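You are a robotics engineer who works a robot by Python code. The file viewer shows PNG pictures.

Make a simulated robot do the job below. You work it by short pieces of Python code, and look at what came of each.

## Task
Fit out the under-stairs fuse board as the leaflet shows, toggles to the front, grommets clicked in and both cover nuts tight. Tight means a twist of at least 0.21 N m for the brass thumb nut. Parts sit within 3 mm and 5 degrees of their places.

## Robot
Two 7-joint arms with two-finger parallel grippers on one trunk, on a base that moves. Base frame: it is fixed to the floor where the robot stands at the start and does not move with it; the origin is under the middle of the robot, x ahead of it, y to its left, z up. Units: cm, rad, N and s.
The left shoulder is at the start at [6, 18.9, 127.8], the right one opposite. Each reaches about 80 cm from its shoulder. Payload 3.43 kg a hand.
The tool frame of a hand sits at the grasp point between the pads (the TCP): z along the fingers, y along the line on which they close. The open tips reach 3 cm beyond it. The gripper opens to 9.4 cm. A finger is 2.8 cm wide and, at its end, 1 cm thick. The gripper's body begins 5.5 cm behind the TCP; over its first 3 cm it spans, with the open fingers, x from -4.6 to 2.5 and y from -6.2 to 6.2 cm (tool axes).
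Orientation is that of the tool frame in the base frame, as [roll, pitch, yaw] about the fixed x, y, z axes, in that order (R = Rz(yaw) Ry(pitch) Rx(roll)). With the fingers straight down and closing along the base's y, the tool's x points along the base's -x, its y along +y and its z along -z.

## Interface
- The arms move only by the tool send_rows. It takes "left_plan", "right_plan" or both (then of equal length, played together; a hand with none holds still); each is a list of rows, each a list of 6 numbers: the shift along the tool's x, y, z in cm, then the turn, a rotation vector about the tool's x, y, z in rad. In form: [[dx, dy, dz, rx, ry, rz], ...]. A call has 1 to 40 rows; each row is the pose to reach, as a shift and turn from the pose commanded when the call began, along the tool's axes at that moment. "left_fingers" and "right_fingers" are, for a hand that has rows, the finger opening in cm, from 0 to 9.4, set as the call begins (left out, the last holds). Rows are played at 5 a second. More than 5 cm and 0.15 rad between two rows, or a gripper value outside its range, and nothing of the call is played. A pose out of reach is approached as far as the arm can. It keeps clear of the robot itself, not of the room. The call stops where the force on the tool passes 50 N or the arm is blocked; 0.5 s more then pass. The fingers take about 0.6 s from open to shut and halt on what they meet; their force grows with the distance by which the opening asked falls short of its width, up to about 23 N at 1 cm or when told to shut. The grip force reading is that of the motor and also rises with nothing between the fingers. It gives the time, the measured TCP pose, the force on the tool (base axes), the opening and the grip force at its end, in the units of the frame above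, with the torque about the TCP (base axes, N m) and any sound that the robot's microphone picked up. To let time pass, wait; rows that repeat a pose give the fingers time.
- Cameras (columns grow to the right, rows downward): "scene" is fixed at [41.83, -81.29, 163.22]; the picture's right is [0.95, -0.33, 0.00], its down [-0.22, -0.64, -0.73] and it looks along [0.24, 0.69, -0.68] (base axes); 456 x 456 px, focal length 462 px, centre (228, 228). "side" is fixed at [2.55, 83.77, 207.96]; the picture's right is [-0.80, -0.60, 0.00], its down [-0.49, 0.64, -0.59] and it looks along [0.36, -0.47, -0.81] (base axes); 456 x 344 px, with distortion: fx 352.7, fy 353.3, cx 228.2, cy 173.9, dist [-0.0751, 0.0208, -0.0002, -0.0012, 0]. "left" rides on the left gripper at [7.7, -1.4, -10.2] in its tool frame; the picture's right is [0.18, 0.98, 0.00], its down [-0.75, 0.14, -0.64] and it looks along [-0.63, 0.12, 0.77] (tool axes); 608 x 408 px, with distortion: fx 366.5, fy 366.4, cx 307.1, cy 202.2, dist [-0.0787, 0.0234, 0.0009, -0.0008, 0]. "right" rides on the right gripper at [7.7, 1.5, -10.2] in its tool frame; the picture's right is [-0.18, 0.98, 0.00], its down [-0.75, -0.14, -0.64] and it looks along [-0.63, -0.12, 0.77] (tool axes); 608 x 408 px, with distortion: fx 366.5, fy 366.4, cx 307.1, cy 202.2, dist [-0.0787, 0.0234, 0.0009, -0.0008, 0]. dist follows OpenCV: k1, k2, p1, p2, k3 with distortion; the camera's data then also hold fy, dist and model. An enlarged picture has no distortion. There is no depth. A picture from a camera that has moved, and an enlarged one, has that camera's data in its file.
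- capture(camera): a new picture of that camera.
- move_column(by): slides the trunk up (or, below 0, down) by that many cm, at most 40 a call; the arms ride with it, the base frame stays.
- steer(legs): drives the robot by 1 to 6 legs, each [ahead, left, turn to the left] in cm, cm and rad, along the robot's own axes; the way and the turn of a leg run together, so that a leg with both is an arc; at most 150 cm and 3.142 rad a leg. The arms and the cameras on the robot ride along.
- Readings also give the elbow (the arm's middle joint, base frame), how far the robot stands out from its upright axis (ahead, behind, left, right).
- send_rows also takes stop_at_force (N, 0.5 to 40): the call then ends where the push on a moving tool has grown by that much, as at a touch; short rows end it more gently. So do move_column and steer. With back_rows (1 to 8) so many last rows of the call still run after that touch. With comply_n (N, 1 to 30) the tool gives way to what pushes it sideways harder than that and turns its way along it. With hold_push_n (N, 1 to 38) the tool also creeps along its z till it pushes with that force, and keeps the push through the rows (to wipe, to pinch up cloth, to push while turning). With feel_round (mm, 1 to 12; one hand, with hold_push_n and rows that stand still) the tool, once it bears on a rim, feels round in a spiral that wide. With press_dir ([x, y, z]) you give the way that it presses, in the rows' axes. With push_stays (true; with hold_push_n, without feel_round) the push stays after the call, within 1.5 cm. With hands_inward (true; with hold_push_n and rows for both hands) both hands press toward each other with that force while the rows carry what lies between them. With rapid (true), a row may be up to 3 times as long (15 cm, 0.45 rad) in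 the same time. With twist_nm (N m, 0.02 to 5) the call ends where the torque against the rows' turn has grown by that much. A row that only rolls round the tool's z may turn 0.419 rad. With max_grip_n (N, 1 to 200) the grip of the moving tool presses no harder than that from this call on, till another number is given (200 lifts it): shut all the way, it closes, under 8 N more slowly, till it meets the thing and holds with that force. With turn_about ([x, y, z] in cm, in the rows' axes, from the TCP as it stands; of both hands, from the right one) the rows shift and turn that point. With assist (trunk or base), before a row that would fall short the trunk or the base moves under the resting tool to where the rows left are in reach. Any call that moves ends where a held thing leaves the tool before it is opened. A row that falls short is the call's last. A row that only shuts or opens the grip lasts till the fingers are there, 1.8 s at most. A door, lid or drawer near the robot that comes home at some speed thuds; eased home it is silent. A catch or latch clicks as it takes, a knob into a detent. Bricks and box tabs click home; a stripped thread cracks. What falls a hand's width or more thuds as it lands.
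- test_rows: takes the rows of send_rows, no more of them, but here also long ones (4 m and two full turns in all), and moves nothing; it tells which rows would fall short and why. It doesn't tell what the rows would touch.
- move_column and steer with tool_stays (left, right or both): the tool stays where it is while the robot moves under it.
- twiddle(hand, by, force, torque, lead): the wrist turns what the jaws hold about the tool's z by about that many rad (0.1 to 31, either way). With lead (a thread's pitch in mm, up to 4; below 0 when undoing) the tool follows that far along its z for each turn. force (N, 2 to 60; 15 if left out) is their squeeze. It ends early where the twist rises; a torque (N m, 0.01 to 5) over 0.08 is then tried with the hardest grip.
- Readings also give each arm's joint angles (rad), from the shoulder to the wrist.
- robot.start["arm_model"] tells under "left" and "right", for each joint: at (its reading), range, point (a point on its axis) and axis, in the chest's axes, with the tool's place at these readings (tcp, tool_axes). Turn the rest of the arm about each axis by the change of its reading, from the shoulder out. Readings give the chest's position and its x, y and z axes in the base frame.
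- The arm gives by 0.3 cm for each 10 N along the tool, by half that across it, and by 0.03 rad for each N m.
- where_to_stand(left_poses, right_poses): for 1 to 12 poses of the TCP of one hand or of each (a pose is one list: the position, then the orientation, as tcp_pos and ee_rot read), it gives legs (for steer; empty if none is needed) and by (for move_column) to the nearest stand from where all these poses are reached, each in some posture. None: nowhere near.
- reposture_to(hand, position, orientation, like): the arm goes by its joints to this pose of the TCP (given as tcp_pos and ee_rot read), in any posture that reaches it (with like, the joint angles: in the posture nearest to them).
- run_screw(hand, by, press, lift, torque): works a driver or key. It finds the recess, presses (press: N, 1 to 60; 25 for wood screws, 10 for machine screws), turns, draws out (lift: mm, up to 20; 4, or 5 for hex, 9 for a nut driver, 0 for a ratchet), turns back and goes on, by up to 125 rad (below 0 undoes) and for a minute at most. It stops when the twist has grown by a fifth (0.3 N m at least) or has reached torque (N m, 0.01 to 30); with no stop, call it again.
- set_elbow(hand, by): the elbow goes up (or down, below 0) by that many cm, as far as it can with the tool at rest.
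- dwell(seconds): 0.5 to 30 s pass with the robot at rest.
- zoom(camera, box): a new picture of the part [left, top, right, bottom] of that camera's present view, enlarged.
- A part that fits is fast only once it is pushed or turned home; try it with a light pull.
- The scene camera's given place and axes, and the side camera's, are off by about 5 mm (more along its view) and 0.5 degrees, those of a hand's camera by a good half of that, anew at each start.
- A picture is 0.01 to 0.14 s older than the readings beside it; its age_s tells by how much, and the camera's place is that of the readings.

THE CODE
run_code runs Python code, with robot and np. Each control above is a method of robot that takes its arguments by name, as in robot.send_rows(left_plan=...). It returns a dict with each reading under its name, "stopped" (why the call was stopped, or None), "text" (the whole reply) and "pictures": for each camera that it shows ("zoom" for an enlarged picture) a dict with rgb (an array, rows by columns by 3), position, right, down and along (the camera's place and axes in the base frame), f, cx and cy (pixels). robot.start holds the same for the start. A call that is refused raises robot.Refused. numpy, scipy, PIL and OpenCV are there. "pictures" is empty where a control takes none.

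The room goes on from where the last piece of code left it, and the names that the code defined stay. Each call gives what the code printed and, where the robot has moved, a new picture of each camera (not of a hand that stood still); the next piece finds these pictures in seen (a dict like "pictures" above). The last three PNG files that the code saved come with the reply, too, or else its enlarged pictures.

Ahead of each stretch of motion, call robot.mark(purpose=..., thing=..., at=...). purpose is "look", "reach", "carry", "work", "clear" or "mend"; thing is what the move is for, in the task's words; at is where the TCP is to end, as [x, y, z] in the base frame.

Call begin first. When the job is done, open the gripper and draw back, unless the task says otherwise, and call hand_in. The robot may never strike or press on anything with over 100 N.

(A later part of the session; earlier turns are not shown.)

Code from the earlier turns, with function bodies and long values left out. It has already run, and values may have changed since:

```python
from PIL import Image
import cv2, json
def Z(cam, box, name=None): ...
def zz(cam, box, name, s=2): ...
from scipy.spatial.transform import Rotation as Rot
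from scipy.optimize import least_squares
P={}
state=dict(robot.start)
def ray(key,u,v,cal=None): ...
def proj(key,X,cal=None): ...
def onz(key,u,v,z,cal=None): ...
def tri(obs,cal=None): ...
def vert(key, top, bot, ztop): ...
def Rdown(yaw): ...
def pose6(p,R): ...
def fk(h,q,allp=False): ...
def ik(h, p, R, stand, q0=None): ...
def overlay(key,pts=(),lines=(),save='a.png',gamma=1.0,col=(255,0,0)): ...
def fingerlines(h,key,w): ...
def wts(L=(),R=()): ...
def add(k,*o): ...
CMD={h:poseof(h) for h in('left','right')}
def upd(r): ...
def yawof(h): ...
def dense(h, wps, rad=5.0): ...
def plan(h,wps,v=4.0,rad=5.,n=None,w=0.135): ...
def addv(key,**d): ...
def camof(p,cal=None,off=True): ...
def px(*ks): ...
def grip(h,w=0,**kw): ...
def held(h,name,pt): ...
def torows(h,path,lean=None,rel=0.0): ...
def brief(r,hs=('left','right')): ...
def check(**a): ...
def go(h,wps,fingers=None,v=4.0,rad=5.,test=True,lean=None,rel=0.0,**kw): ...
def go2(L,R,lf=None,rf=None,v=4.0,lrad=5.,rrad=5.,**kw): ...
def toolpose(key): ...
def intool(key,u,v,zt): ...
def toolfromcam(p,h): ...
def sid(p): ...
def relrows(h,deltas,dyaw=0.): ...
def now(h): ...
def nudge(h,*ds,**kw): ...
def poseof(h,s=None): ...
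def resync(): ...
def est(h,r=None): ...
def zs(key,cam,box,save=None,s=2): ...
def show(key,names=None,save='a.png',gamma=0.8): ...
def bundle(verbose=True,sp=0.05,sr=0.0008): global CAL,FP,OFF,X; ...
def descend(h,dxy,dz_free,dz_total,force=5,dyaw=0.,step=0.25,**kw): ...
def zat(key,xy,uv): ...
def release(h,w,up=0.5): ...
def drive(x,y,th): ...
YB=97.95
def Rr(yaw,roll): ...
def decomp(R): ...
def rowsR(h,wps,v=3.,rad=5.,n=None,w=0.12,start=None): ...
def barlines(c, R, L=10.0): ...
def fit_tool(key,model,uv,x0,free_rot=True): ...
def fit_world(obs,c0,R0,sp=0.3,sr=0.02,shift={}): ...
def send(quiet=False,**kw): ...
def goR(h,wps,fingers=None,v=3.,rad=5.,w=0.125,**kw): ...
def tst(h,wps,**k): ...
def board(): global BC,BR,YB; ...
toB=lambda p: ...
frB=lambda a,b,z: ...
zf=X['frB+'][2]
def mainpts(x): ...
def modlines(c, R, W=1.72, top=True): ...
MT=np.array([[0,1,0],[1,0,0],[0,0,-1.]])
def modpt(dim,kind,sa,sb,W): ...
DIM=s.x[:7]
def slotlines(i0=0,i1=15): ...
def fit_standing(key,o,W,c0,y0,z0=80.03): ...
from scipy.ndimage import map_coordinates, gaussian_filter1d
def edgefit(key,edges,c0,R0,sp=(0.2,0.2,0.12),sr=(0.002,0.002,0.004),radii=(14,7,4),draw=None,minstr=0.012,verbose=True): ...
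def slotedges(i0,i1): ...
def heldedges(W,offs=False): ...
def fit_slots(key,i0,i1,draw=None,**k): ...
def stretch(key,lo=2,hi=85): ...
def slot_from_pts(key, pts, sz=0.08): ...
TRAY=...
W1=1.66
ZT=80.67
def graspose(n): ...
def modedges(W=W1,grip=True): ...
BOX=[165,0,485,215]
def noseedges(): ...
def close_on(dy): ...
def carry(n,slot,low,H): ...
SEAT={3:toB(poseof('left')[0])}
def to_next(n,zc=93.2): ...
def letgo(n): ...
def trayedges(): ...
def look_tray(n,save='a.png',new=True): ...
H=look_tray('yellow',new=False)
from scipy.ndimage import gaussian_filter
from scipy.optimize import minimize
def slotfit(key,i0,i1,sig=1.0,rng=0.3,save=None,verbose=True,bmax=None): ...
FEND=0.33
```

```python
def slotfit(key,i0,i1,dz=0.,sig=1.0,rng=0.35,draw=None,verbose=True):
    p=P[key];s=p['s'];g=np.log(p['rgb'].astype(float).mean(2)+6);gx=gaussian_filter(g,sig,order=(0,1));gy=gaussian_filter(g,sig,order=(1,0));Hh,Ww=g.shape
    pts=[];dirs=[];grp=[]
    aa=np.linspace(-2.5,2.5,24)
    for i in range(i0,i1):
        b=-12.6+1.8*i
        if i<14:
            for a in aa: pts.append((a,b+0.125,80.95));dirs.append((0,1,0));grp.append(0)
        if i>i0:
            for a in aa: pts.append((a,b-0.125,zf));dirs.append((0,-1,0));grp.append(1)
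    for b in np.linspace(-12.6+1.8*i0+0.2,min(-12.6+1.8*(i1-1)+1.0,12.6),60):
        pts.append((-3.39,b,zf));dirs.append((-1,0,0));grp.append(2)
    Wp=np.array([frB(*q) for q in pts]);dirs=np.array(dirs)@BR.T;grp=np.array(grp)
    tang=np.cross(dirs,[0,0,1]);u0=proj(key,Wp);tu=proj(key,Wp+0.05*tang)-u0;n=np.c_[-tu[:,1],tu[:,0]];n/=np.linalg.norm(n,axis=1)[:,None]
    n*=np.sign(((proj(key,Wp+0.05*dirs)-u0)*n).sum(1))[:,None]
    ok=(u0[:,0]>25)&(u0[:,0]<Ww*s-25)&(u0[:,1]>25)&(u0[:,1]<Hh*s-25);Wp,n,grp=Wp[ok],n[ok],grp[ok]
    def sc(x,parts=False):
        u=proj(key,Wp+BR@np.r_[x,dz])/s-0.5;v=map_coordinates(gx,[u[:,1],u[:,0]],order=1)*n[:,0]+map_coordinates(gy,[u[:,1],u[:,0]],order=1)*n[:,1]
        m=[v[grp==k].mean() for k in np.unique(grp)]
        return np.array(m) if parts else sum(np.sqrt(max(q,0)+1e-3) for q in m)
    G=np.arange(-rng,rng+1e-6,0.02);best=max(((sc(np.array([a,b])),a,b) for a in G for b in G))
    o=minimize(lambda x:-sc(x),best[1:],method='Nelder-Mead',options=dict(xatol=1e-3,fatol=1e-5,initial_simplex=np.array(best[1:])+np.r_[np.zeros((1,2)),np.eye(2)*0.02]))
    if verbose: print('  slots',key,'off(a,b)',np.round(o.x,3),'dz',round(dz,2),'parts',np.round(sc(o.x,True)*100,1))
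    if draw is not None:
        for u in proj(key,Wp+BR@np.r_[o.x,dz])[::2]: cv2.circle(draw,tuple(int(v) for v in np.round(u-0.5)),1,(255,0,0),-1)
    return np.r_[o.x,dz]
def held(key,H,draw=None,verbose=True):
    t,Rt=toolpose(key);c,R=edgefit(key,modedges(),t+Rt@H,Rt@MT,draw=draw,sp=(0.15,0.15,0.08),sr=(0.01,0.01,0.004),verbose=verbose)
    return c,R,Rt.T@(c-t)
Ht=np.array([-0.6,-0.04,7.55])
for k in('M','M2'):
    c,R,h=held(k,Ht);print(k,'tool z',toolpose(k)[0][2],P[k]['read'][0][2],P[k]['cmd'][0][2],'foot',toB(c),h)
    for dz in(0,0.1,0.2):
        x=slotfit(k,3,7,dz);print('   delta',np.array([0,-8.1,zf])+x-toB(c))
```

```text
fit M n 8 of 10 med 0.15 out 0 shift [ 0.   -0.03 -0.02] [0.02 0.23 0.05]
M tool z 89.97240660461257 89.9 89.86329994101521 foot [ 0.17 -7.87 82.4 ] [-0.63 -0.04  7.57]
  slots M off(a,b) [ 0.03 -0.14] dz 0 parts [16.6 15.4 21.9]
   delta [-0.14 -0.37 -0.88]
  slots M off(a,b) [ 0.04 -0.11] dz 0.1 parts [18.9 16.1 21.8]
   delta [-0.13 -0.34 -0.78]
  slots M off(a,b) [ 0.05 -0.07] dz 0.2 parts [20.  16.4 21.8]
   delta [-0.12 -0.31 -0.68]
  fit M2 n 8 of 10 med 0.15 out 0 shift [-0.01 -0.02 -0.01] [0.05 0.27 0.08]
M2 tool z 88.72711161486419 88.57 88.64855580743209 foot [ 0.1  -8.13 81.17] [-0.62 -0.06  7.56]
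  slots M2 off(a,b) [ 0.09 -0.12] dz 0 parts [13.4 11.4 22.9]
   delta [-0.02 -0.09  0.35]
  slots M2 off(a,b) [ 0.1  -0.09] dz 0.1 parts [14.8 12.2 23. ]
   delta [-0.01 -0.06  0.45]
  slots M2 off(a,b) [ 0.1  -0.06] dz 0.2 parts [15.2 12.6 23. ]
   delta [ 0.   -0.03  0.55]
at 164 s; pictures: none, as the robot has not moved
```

```python
def measure(slot,H,save='a.png'):
    zs('M','left',BOX);im=overlay('M',save=None,gamma=0.7)
    c,R,h=held('M',H,draw=im);dz=toolpose('M')[0][2]-P['M']['cmd'][0][2]+0.07
    x=slotfit('M',slot,min(slot+4,15),dz,draw=im);Image.fromarray(im).save(save)
    d=np.array([0,-13.5+1.8*slot,zf])+x-toB(c)
    print('  h',h,'rot',np.degrees(Rot.from_matrix(BR.T@R).as_rotvec()),'delta',d,'cmdB',toB(CMD['left'][0]));return d,h
def take(n,slot,H,low=False):
    robot.mark(purpose='reach',thing=n+' module',at=[float(v) for v in graspose(n)])
    close_on(H[1]*0.7);H=np.array([H[0],H[1]*0.1,H[2]])
    r=carry(n,slot,low,H)
    if r['stopped'] or not 4.25<state['left_width']<4.65: print('!!',r['stopped']);return None,H
    return measure(slot,H)
dl,H=take('yellow',4,np.array([-0.8,0.13,7.5]))
```

```text
t 164.7 stopped: None
  left [34.2  50.68 88.27] yaw 98.06 tilt [-0.05 -0.1 ] F [-0.8, 0.5, 1.8] T [0.04, 0.1, -0.01] w 4.46 22.9 cmd-meas [ 0.04 -0.18 -0.06]
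t 170.7 stopped: None
  left [46.15  6.88 89.84] yaw 97.88 tilt [0.04 0.23] F [0.8, 0.5, -0.4] T [0.04, 0.01, 0.02] w 4.46 23.0 cmd-meas [ 0.01 -0.03 -0.05]
  fit M n 8 of 10 med 0.11 out 0 shift [-0.01 -0.1  -0.01] [-0.47  0.05  0.01]
  slots M off(a,b) [-0.03 -0.01] dz 0.19 parts [20.9 18.1 21.9]
  h [-0.89 -0.01  7.51] rot [-0.24  0.06 -0.14] delta [-0.02 -0.35 -0.69] cmdB [-0.02 -5.13 89.79]
at 171 s; pictures: scene, left, side, a.png
```

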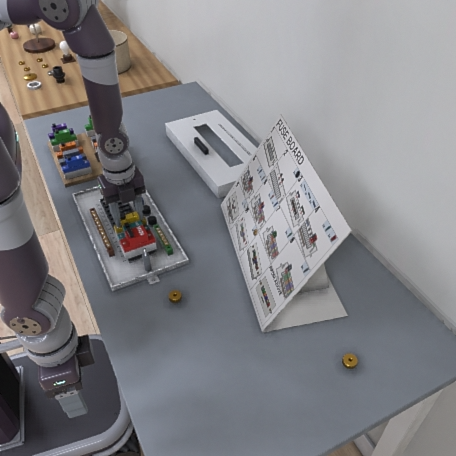

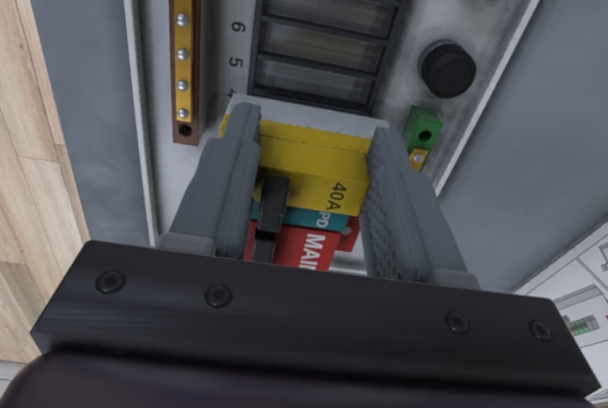

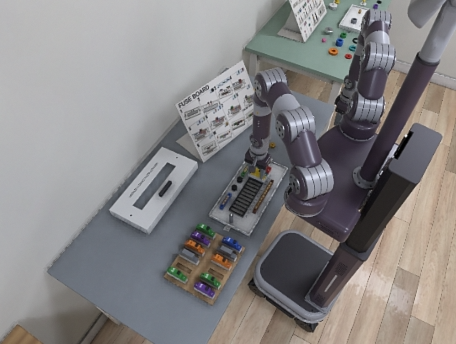

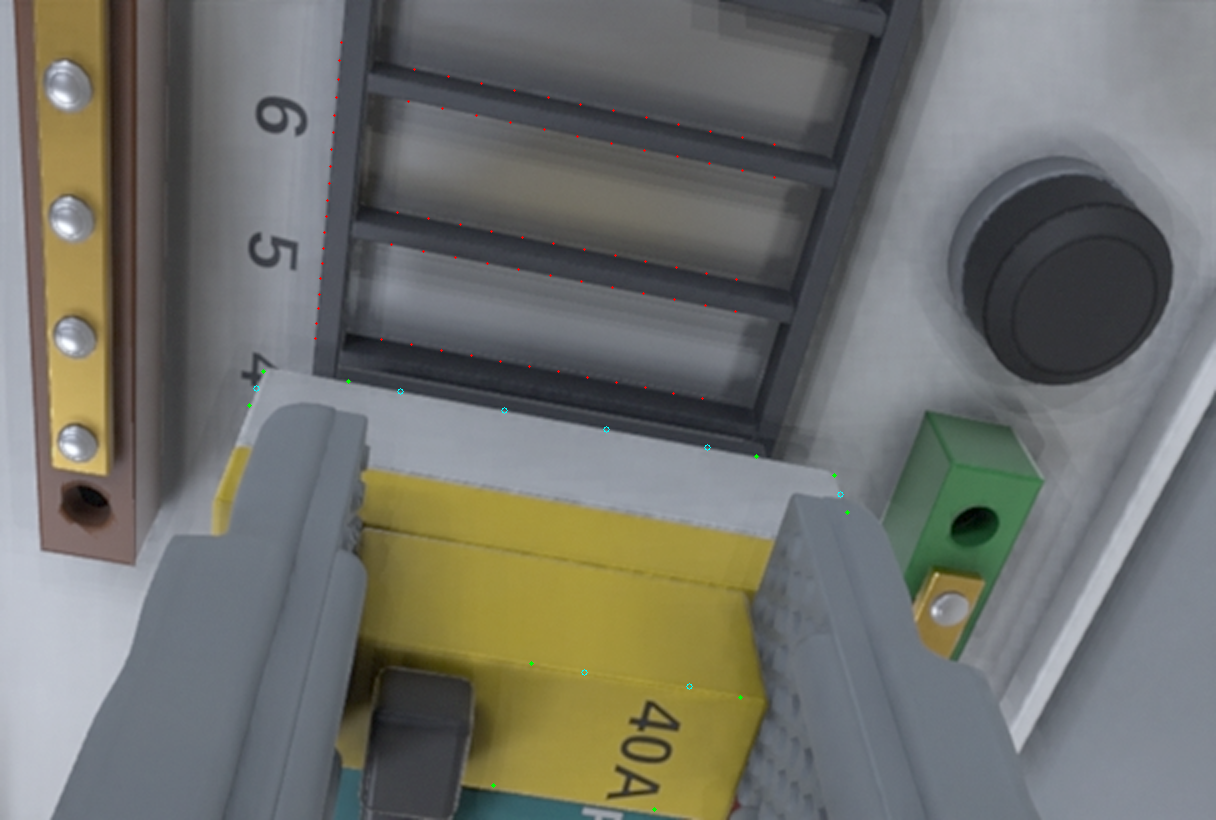

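```python
def seat(n,slot,dl,force=11):
    d=BR@np.array([dl[0],dl[1],0]);z0=CMD['left'][0][2];dep=-dl[2]+0.56
    robot.mark(purpose='work',thing=n+' module',at=[float(v) for v in CMD['left'][0]+d+[0,0,-dep]])
    r=descend('left',d[:2],max(0.3,-dl[2]-0.15),dep+0.7,force=force,step=0.3)
    z=(poseof('left')[0][2]+state['left_tcp_pos'][2])/2;F=BR.T@np.array(state['left_contact_force'])
    print('  sank',round(z0-z,2),'of',round(dep,2),'F',F,'B',toB(poseof('left')[0]),[l for l in r['text'].split('\n') if 'sound' in l or 'heard' in l])
    ok=z0-z>dep-0.25 and bool(r['stopped'])
    if ok: SEAT[slot]=toB(poseof('left')[0])
    return ok
ok=seat('yellow',4,dl)
if ok:
    zs('M2','left',BOX,'b.png');letgo('yellow');to_next('purpleB');H=look_tray('purpleB')
```

```text
t 172.6 stopped: stopped in row 7 (left hand): the force on the tool changed by as much as was asked; the commanded pose now lies on the row's line, as far along as the tool got
  left [46.2   6.41 88.57] yaw 97.95 tilt [0.07 0.28] F [1.3, 1.3, -0.8] T [0.05, -0.02, -0.03] w 4.46 22.6 cmd-meas [0. 0. 0.]
  > stopped in row 7 (left hand): the force on the tool changed by as much as was asked; the commanded pose now lies on the row's line, as far along as the tool got
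  sank 1.22 of 1.25 F [ 1.47  1.11 -0.8 ] B [-0.05 -5.57 88.57] []
t 173.4 stopped: None
  left [46.23  6.43 89.04] yaw 97.99 tilt [0.11 0.32] F [0.1, 0.4, 0.3] T [0.02, 0.01, 0.0] w 5.85 0.0 cmd-meas [-0.03 -0.02 -0.02]
t 177.8 stopped: None
  left [46.83 44.21 88.25] yaw 98.01 tilt [0.1  0.12] F [0.3, 0.2, -0.1] T [0.0, 0.02, 0.01] w 6.23 0.1 cmd-meas [-0.01 -0.05 -0.02]
  fit G n 5 of 9 med 0.75 out 1 shift [-0.04 -0.12 -0.01] [0.   0.   0.03]
  H [-0.81 -0.02  7.68] yaw [-0.09  0.08  0.04]
at 178 s; pictures: scene, left, side, b.png, a.png
```

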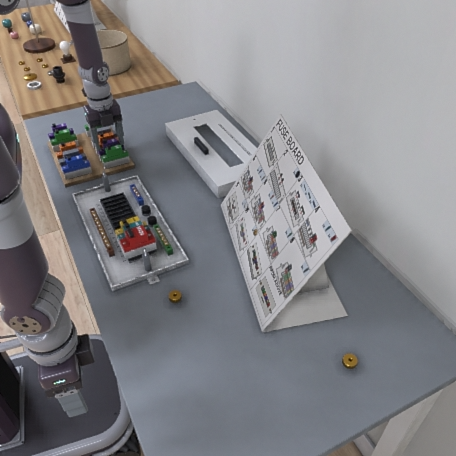

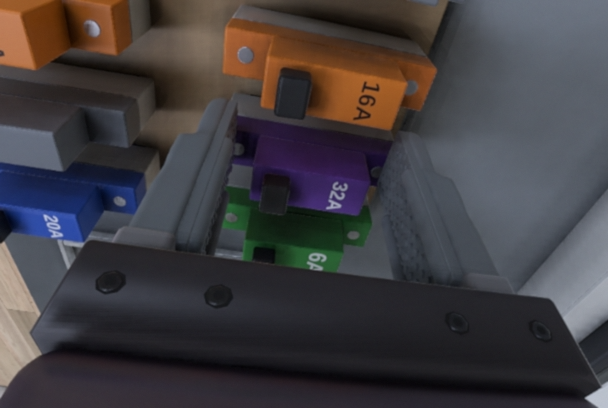

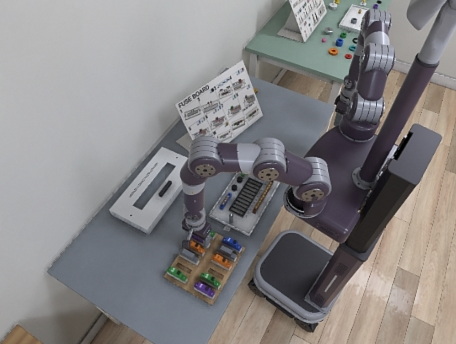

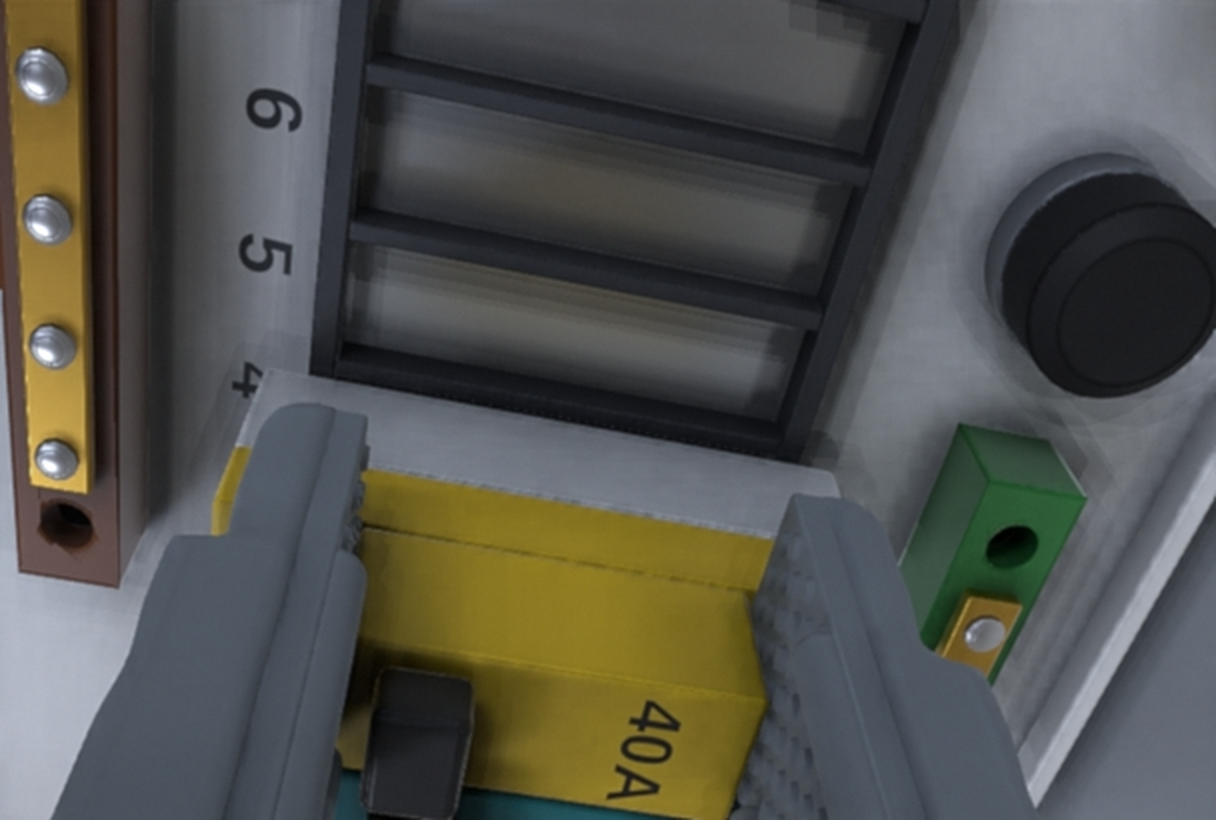

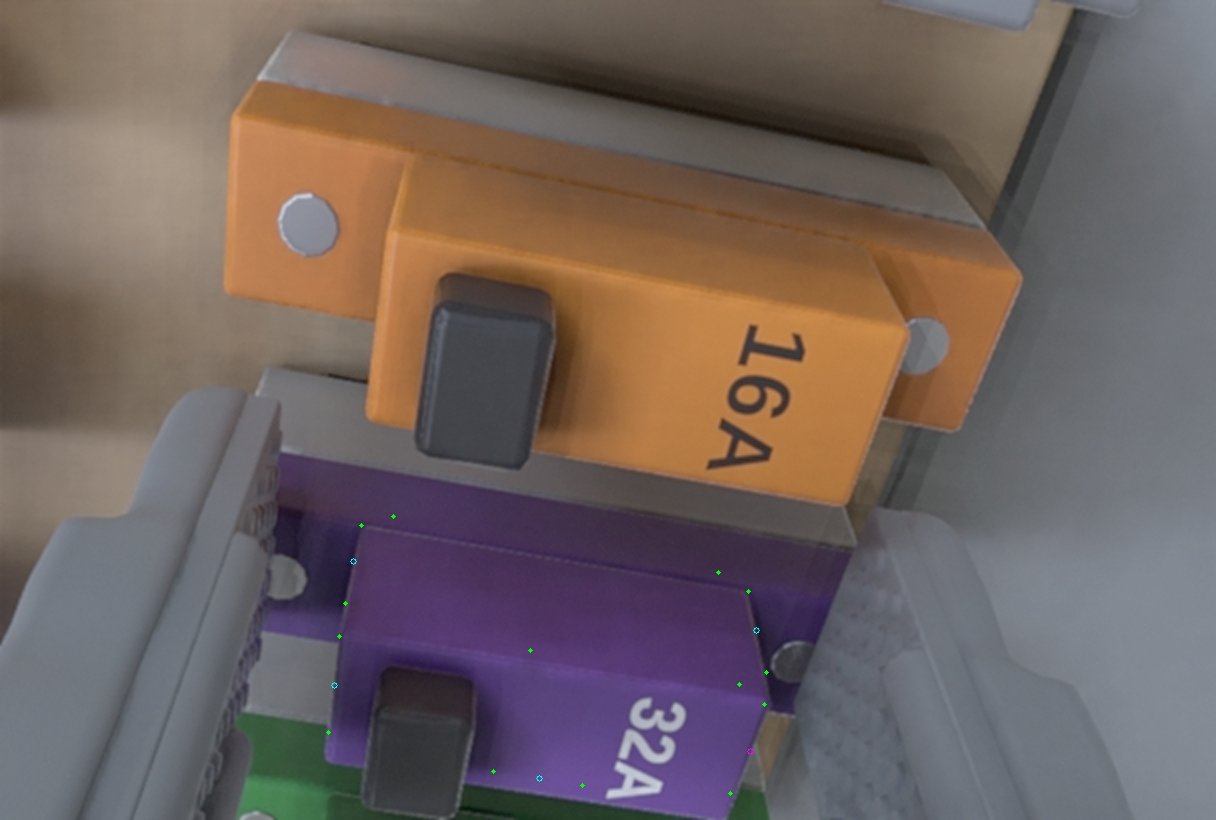

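```python
dl,H=take('purpleB',5,np.array([-0.87,-0.02,7.51]),low=True)
```

```text
t 178.8 stopped: None
  left [46.85 44.29 88.17] yaw 97.97 tilt [-0.04  0.15] F [1.0, 0.0, 0.1] T [0.01, -0.05, -0.02] w 4.45 23.0 cmd-meas [-0.03 -0.13  0.06]
  > left_mean force: [-0.06, -0.11, 0.16]
  > right_mean force: [0.07, 0.12, 0.26]
t 184.1 stopped: None
  left [46.06  8.56 89.79] yaw 98.05 tilt [0.07 0.01] F [-0.5, -0.2, -1.5] T [0.01, -0.01, 0.05] w 4.45 22.7 cmd-meas [-0.08  0.08 -0.01]
  fit M n 8 of 10 med 0.42 out 0 shift [-0.02  0.06 -0.3 ] [1.77 0.19 0.01]
  slots M off(a,b) [ 0.06 -0.01] dz 0.08 parts [14.1 16.3 22.8]
  h [-0.81 -0.02  7.81] rot [ 1.78 -0.17  0.09] delta [-0.05 -0.31 -0.39] cmdB [ 0.04 -3.33 89.78]
at 184 s; pictures: scene, left, side, a.png
```

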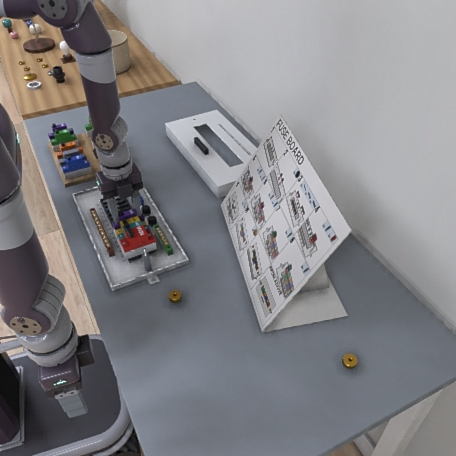

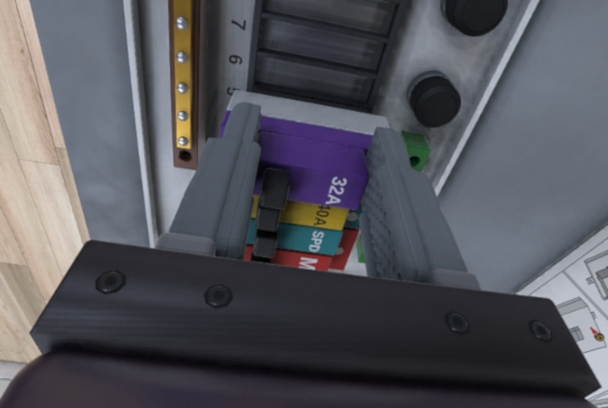

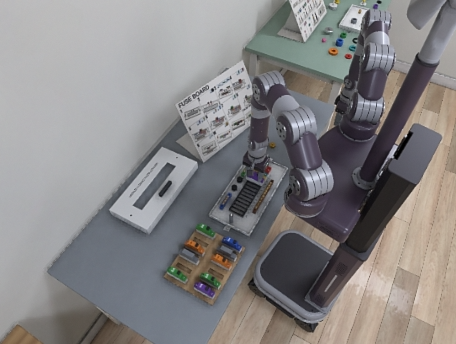

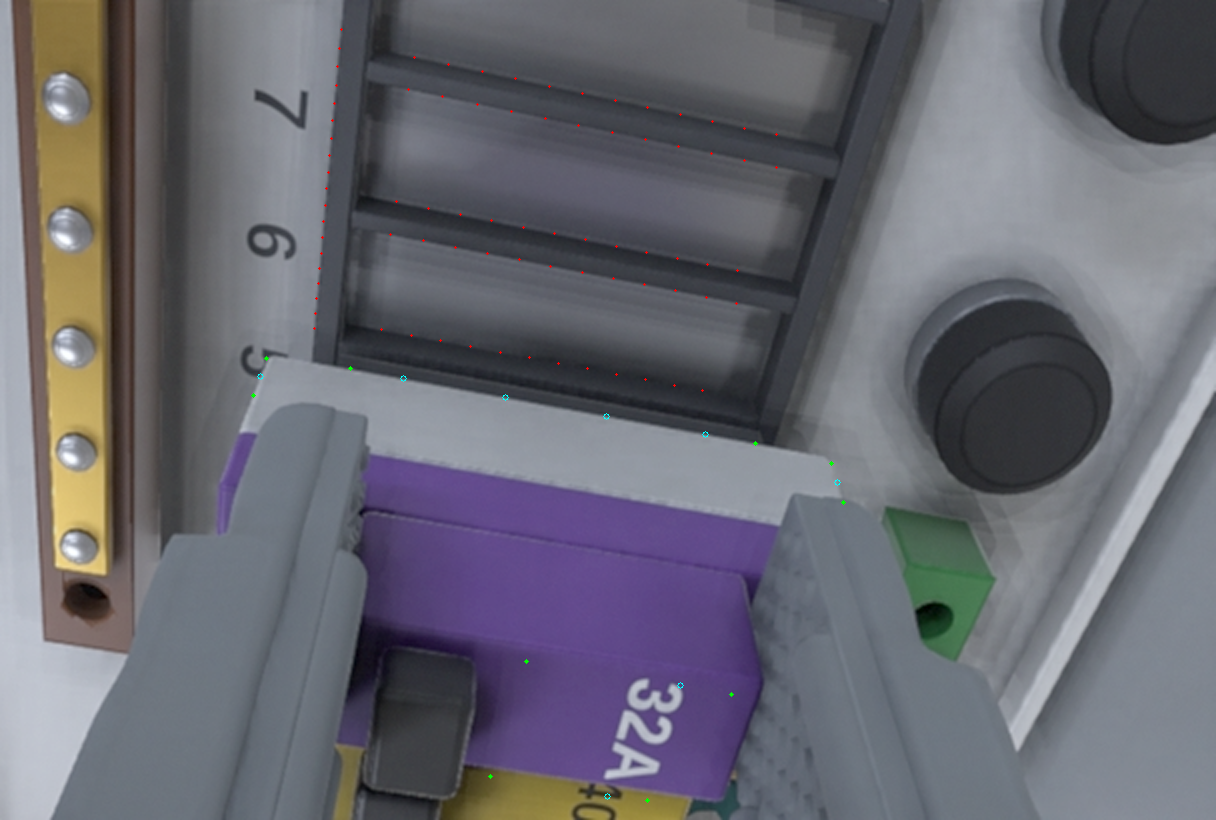

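```python
t,Rt=toolpose('M')
# height of the grey/colour border from this picture
def heldE():
    L,Ln,Lf,hb,hs,hn,rec=DIM;w=W1/2
    E=[((-2.8,w,hb),(2.8,w,hb),(0,0,1),4)]
    for sa in(-1,1): E.append(((sa*L/2,w,hb+0.15),(sa*L/2,w,hb+1.2),None,1))
    E+=[((-0.4,-w,hn),(1.4,-w,hn),None,2),((-1.7,w,hs),(1.9,w,hs),None,2),((-0.4,w,hn),(0.5,w,hn),None,1),((Ln/2,-w+0.2,hn),(Ln/2,w-0.2,hn),None,1),((Ln/2,w,hs+0.4),(Ln/2,w,hn-0.3),None,1)]
    return E
for h0 in([-0.7,-0.02,7.8],[-0.65,-0.02,7.6]):
    im=overlay('M',save=None,gamma=0.7)
    c,R=edgefit('M',heldE(),t+Rt@np.array(h0),Rt@MT,draw=im,sp=(0.2,0.15,0.25),sr=(0.01,0.01,0.004),radii=(8,5,3),minstr=0.005)
    print(Rt.T@(c-t),np.degrees(Rot.from_matrix(BR.T@R).as_rotvec()),np.array([0,-4.5,zf])+[0.06,-0.01,0.08]-toB(c))
Image.fromarray(im).save('a.png')
pts={('bot',-1,1):(268,356),('bot',1,1):(832,461),('nose',1,1):(762,683),('nose',1,-1):(724,799)}
def f(x):
    R=Rot.from_rotvec(x[3:]).as_matrix()@Rt@MT;c=t+Rt@x[:3]
    return np.r_[np.concatenate([proj('M',c+R@np.array(modpt(DIM,k[0],k[1],k[2],W1)))-uv for k,uv in pts.items()])/1.5,x[3:]/0.02]
s=least_squares(f,[-0.7,0,7.7,0,0,0]);print(s.x[:3],np.degrees(BR.T@s.x[3:]),s.fun)
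```

```text
fit M n 13 of 13 med 0.59 out 0 shift [-0.02 -0.06 -0.43] [ 3.66  2.13 -0.43]
[-0.76 -0.05  8.23] [ 3.92  1.49 -0.35] [-0.01 -0.37  0.03]
  fit M n 12 of 13 med 0.13 out 0 shift [ 0.04 -0.14 -0.12] [ 0.09  0.26 -0.01]
[-0.79  0.    7.72] [0.12 0.13 0.08] [-0.07 -0.33 -0.48]
[-0.86 -0.    7.75] [-0.82 -0.63  0.37] [ 0.66  0.32 -0.55 -0.91  1.53 -0.76 -1.75  1.28 -0.64 -0.65  0.32]
at 184 s; pictures: a.png
```

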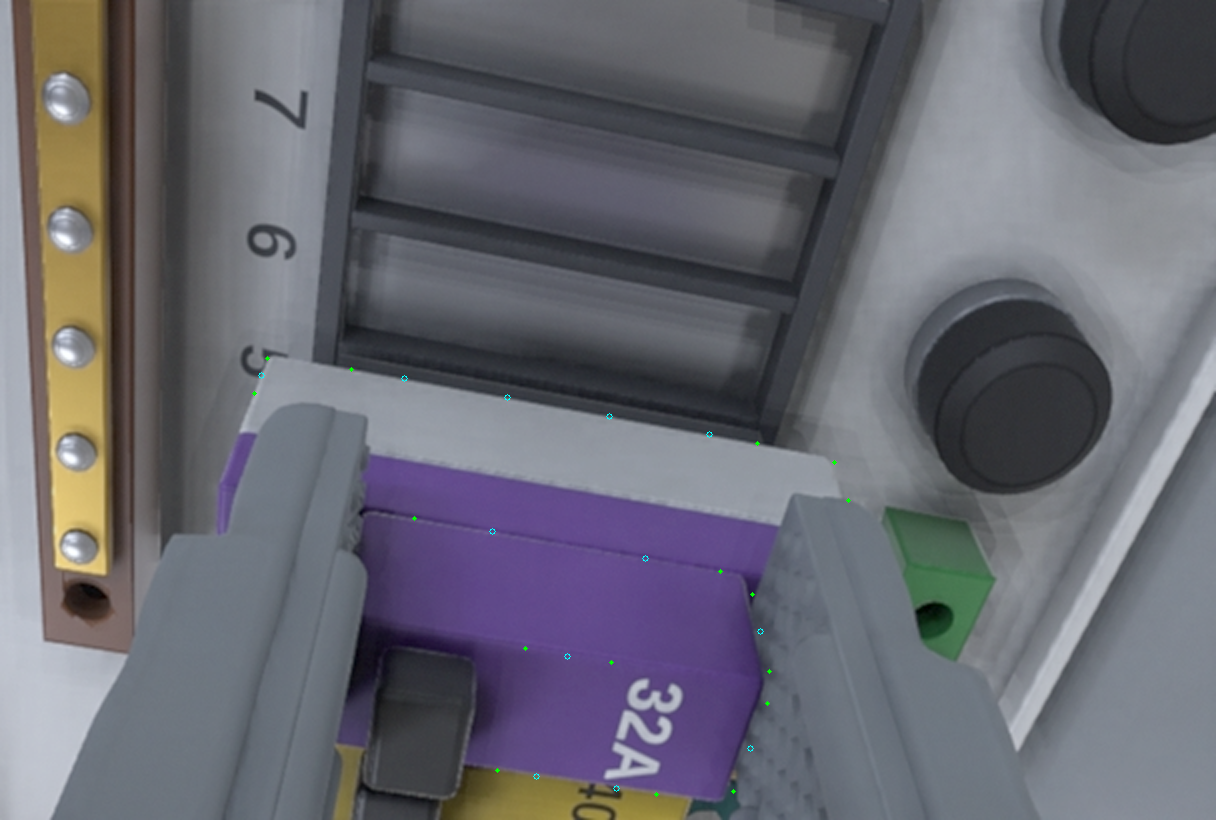

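```python
ok=seat('purple',5,np.array([-0.05,-0.32,-0.45]))
zs('M2','left',BOX,'b.png')
if ok:
    letgo('purple');to_next('purpleF');H=look_tray('purpleF')
```

```text
t 186.1 stopped: stopped in row 7 (left hand): the force on the tool changed by as much as was asked; the commanded pose now lies on the row's line, as far along as the tool got
  left [45.99  8.23 88.91] yaw 98.02 tilt [-0. -0.] F [2.2, 2.0, -0.2] T [0.17, -0.11, -0.01] w 4.45 23.0 cmd-meas [0. 0. 0.]
  > stopped in row 7 (left hand): the force on the tool changed by as much as was asked; the commanded pose now lies on the row's line, as far along as the tool got
  sank 0.87 of 1.01 F [ 2.46  1.68 -0.2 ] B [ 0.   -3.74 88.91] []
t 187.4 stopped: None
  left [45.96  8.27 89.44] yaw 98.02 tilt [-0.04  0.11] F [-0.2, 0.6, 0.3] T [-0.01, 0.0, 0.03] w 5.83 0.1 cmd-meas [ 0.04 -0.05 -0.07]
t 192.2 stopped: None
  left [32.92 58.34 88.08] yaw 97.96 tilt [-0.12  0.07] F [0.7, 0.4, 0.0] T [0.02, 0.0, 0.04] w 6.24 0.1 cmd-meas [0.1  0.01 0.09]
  fit G n 9 of 9 med 0.67 out 0 shift [-0.08 -0.04  0.07] [ 0.01  0.   -0.01]
  H [-0.7   0.15  7.36] yaw [-0.05 -0.13  0.08]
at 192 s; pictures: scene, left, side, b.png, a.png
```

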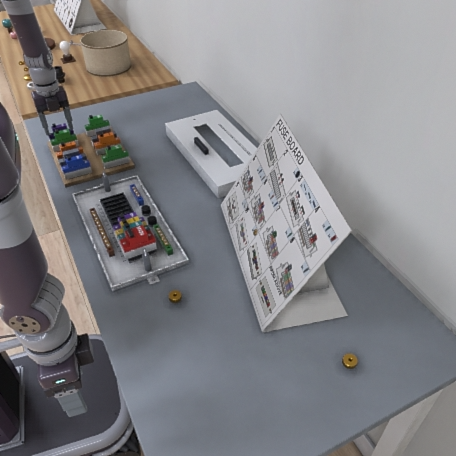

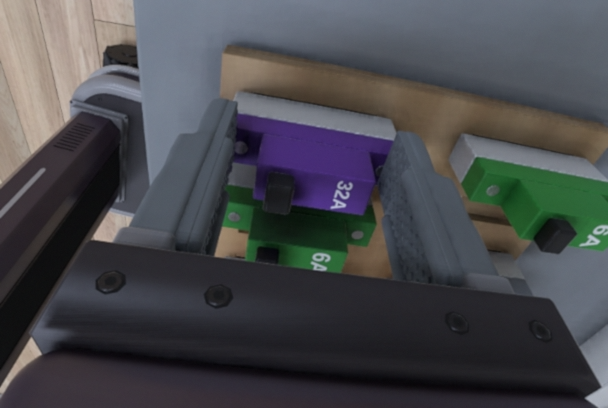

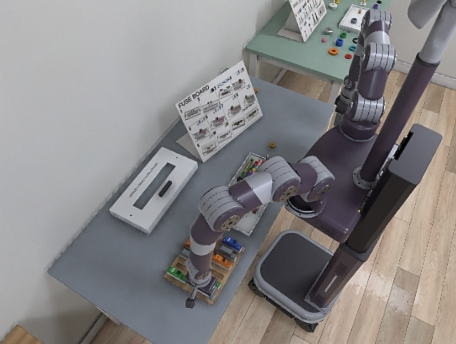

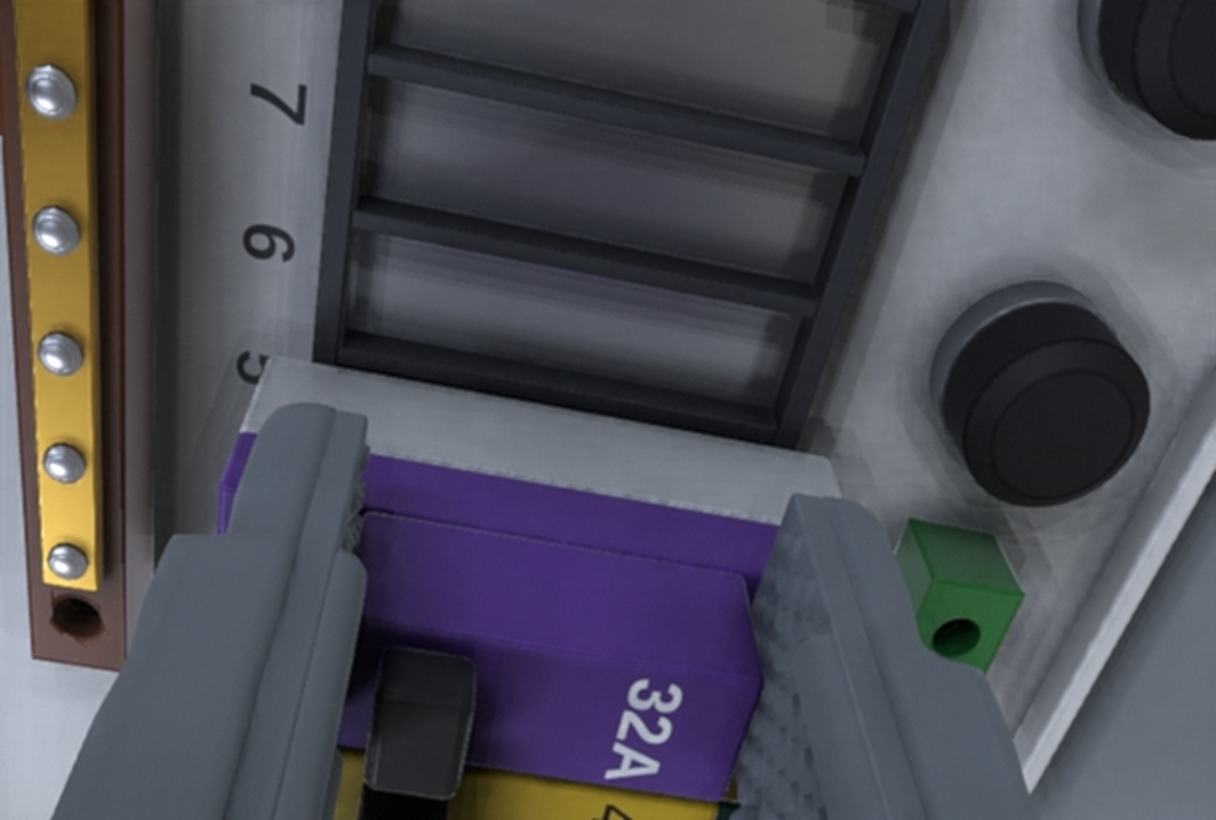

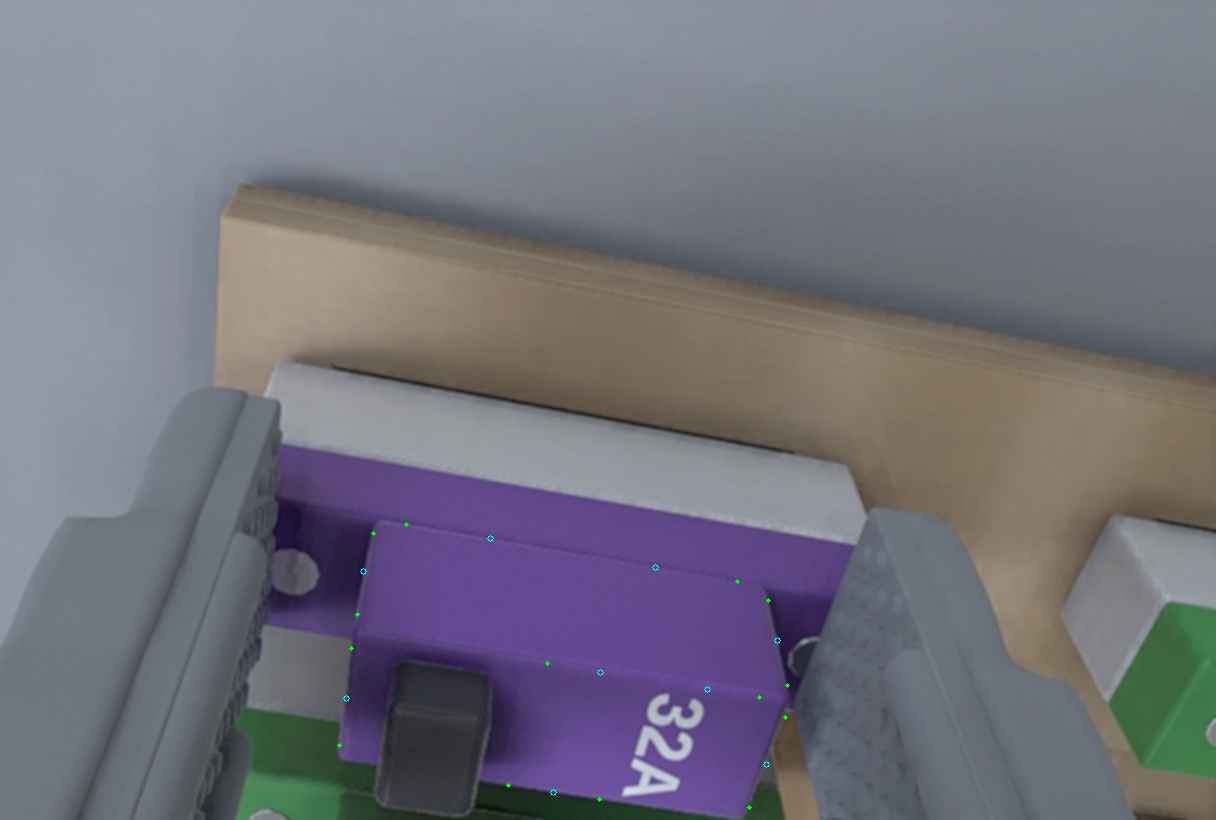

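```python
def held(key,H,draw=None,verbose=True):
    t,Rt=toolpose(key);c,R=edgefit(key,heldE2(),t+Rt@H,Rt@MT,draw=draw,sp=(0.15,0.15,0.12),sr=(0.01,0.01,0.004),verbose=verbose,radii=(14,7,4),minstr=0.006)
    return c,R,Rt.T@(c-t)
def heldE2():
    L,Ln,Lf,hb,hs,hn,rec=DIM;w=W1/2
    E=[((-2.8,w,hb),(2.8,w,hb),(0,0,1),4)]
    for sa in(-1,1): E.append(((sa*L/2,w,hb+0.15),(sa*L/2,w,hb+1.2),None,2))
    E+=[((-0.4,-w,hn),(0.6,-w,hn),None,2),((-1.7,w,hs),(1.9,w,hs),None,2),((-0.4,w,hn),(0.5,w,hn),None,1)]
    return E
dl,H=take('purpleF',6,np.array([-0.78,0.14,7.47]))
```

```text
t 193.6 stopped: None
  left [33.07 58.52 88.05] yaw 97.90 tilt [-0.21  0.06] F [0.8, 0.4, 0.7] T [0.01, -0.05, 0.0] w 4.44 23.0 cmd-meas [ 0.05 -0.15  0.12]
t 200.4 stopped: None
  left [45.73 10.54 89.79] yaw 97.97 tilt [-0.11  0.15] F [0.5, 0.2, -0.9] T [-0.01, 0.03, 0.01] w 4.44 23.3 cmd-meas [-0.03 -0.11 -0.04]
  fit M n 13 of 13 med 0.22 out 0 shift [-0.03  0.06  0.08] [ 0.31  0.02 -0.03]
  slots M off(a,b) [ 0.08 -0.05] dz 0.16 parts [20.1 18.  23.3]
  h [-0.71 -0.    7.39] rot [ 0.41  0.   -0.04] delta [ 0.02 -0.6  -0.78] cmdB [ 0.01 -1.52 89.75]
at 200 s; pictures: scene, left, side, a.png
```

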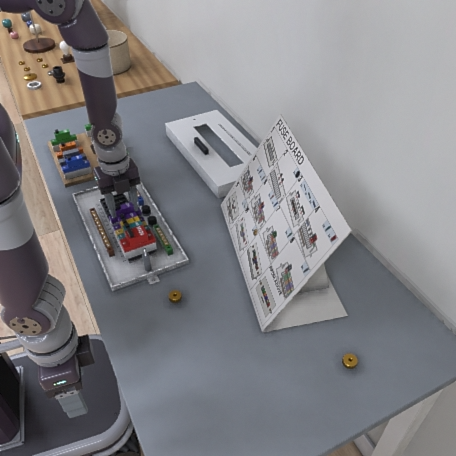

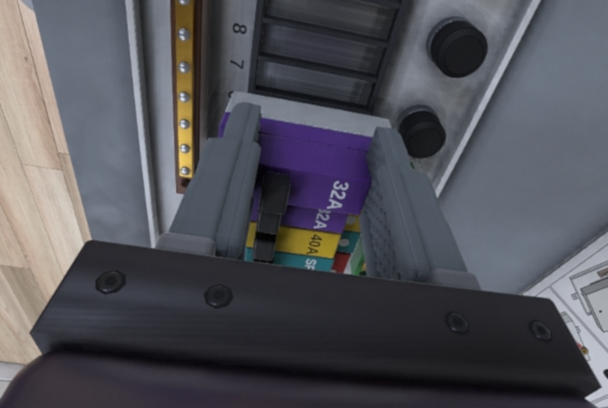

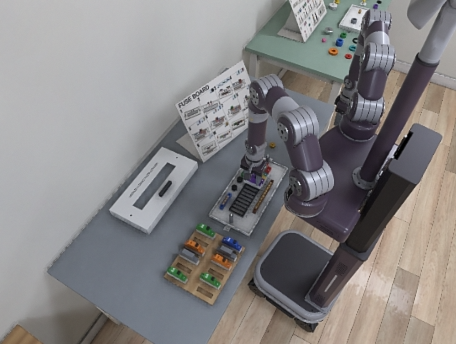

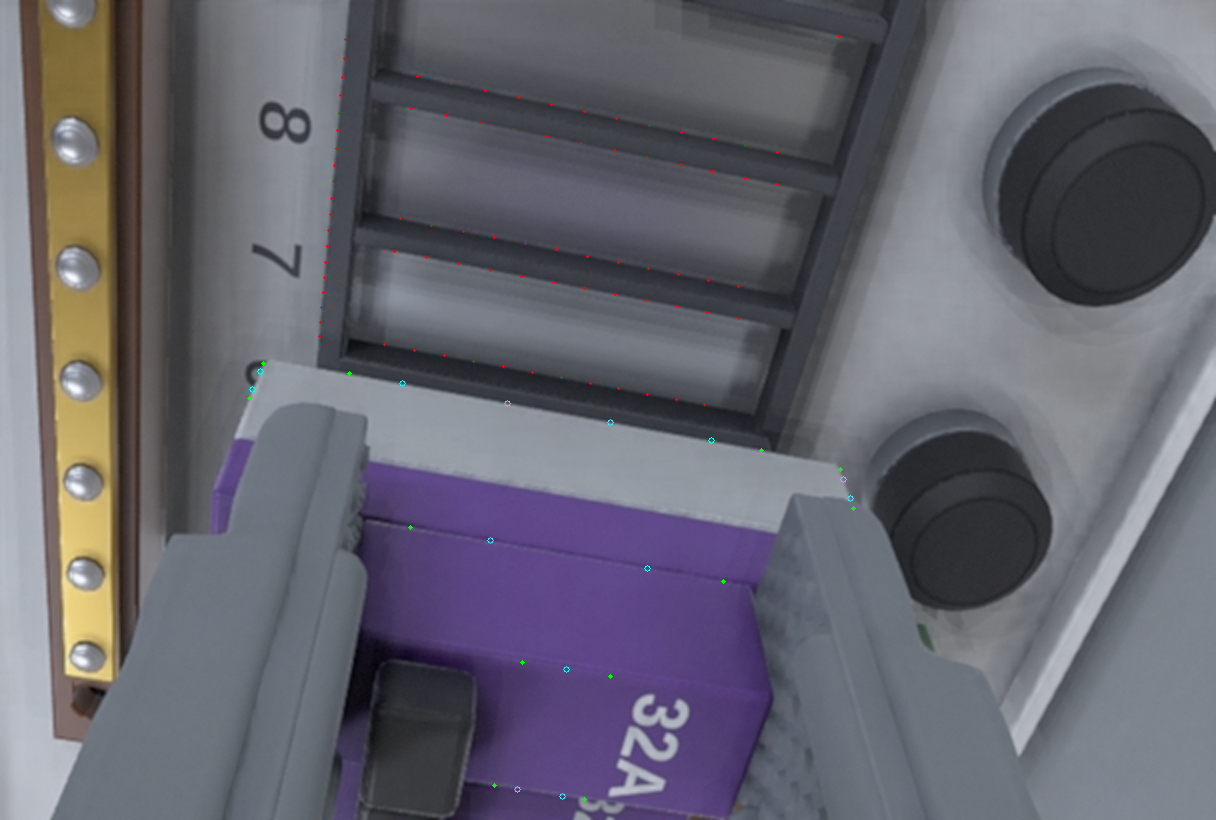

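```python
BIAS=np.array([0.035,0.045,0])
ok=seat('purple',6,dl+BIAS)
zs('M2','left',[165,60,485,275],'b.png')
if ok:
    letgo('purple');to_next('blue');H=look_tray('blue')
```

```text
t 202.4 stopped: stopped in row 7 (left hand): the force on the tool changed by as much as was asked; the commanded pose now lies on the row's line, as far along as the tool got
  left [45.85  9.93 88.51] yaw 98.00 tilt [-0.08  0.16] F [0.2, 0.8, -1.2] T [0.03, 0.0, -0.05] w 4.44 23.3 cmd-meas [0. 0. 0.]
  > stopped in row 7 (left hand): the force on the tool changed by as much as was asked; the commanded pose now lies on the row's line, as far along as the tool got
  sank 1.31 of 1.34 F [ 0.31  0.76 -1.2 ] B [ 0.1  -2.03 88.51] []
t 203.4 stopped: None
  left [45.77  9.99 88.8 ] yaw 97.95 tilt [-0.15  0.2 ] F [0.0, 0.0, 0.0] T [-0.01, -0.03, -0.01] w 5.85 0.0 cmd-meas [ 0.08 -0.06  0.16]
t 208.1 stopped: None
  left [35.87 38.65 88.27] yaw 97.98 tilt [-0.19  0.19] F [-0.3, -0.2, -0.3] T [0.03, -0.03, -0.01] w 6.24 0.1 cmd-meas [-0.01 -0.06 -0.03]
  fit G n 9 of 9 med 0.74 out 2 shift [ 0.09 -0.07  0.11] [-0.01  0.    0.17]
  H [-0.9   0.05  7.54] yaw [-0.22 -0.06  0.17]
at 208 s; pictures: scene, left, side, b.png, a.png
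```

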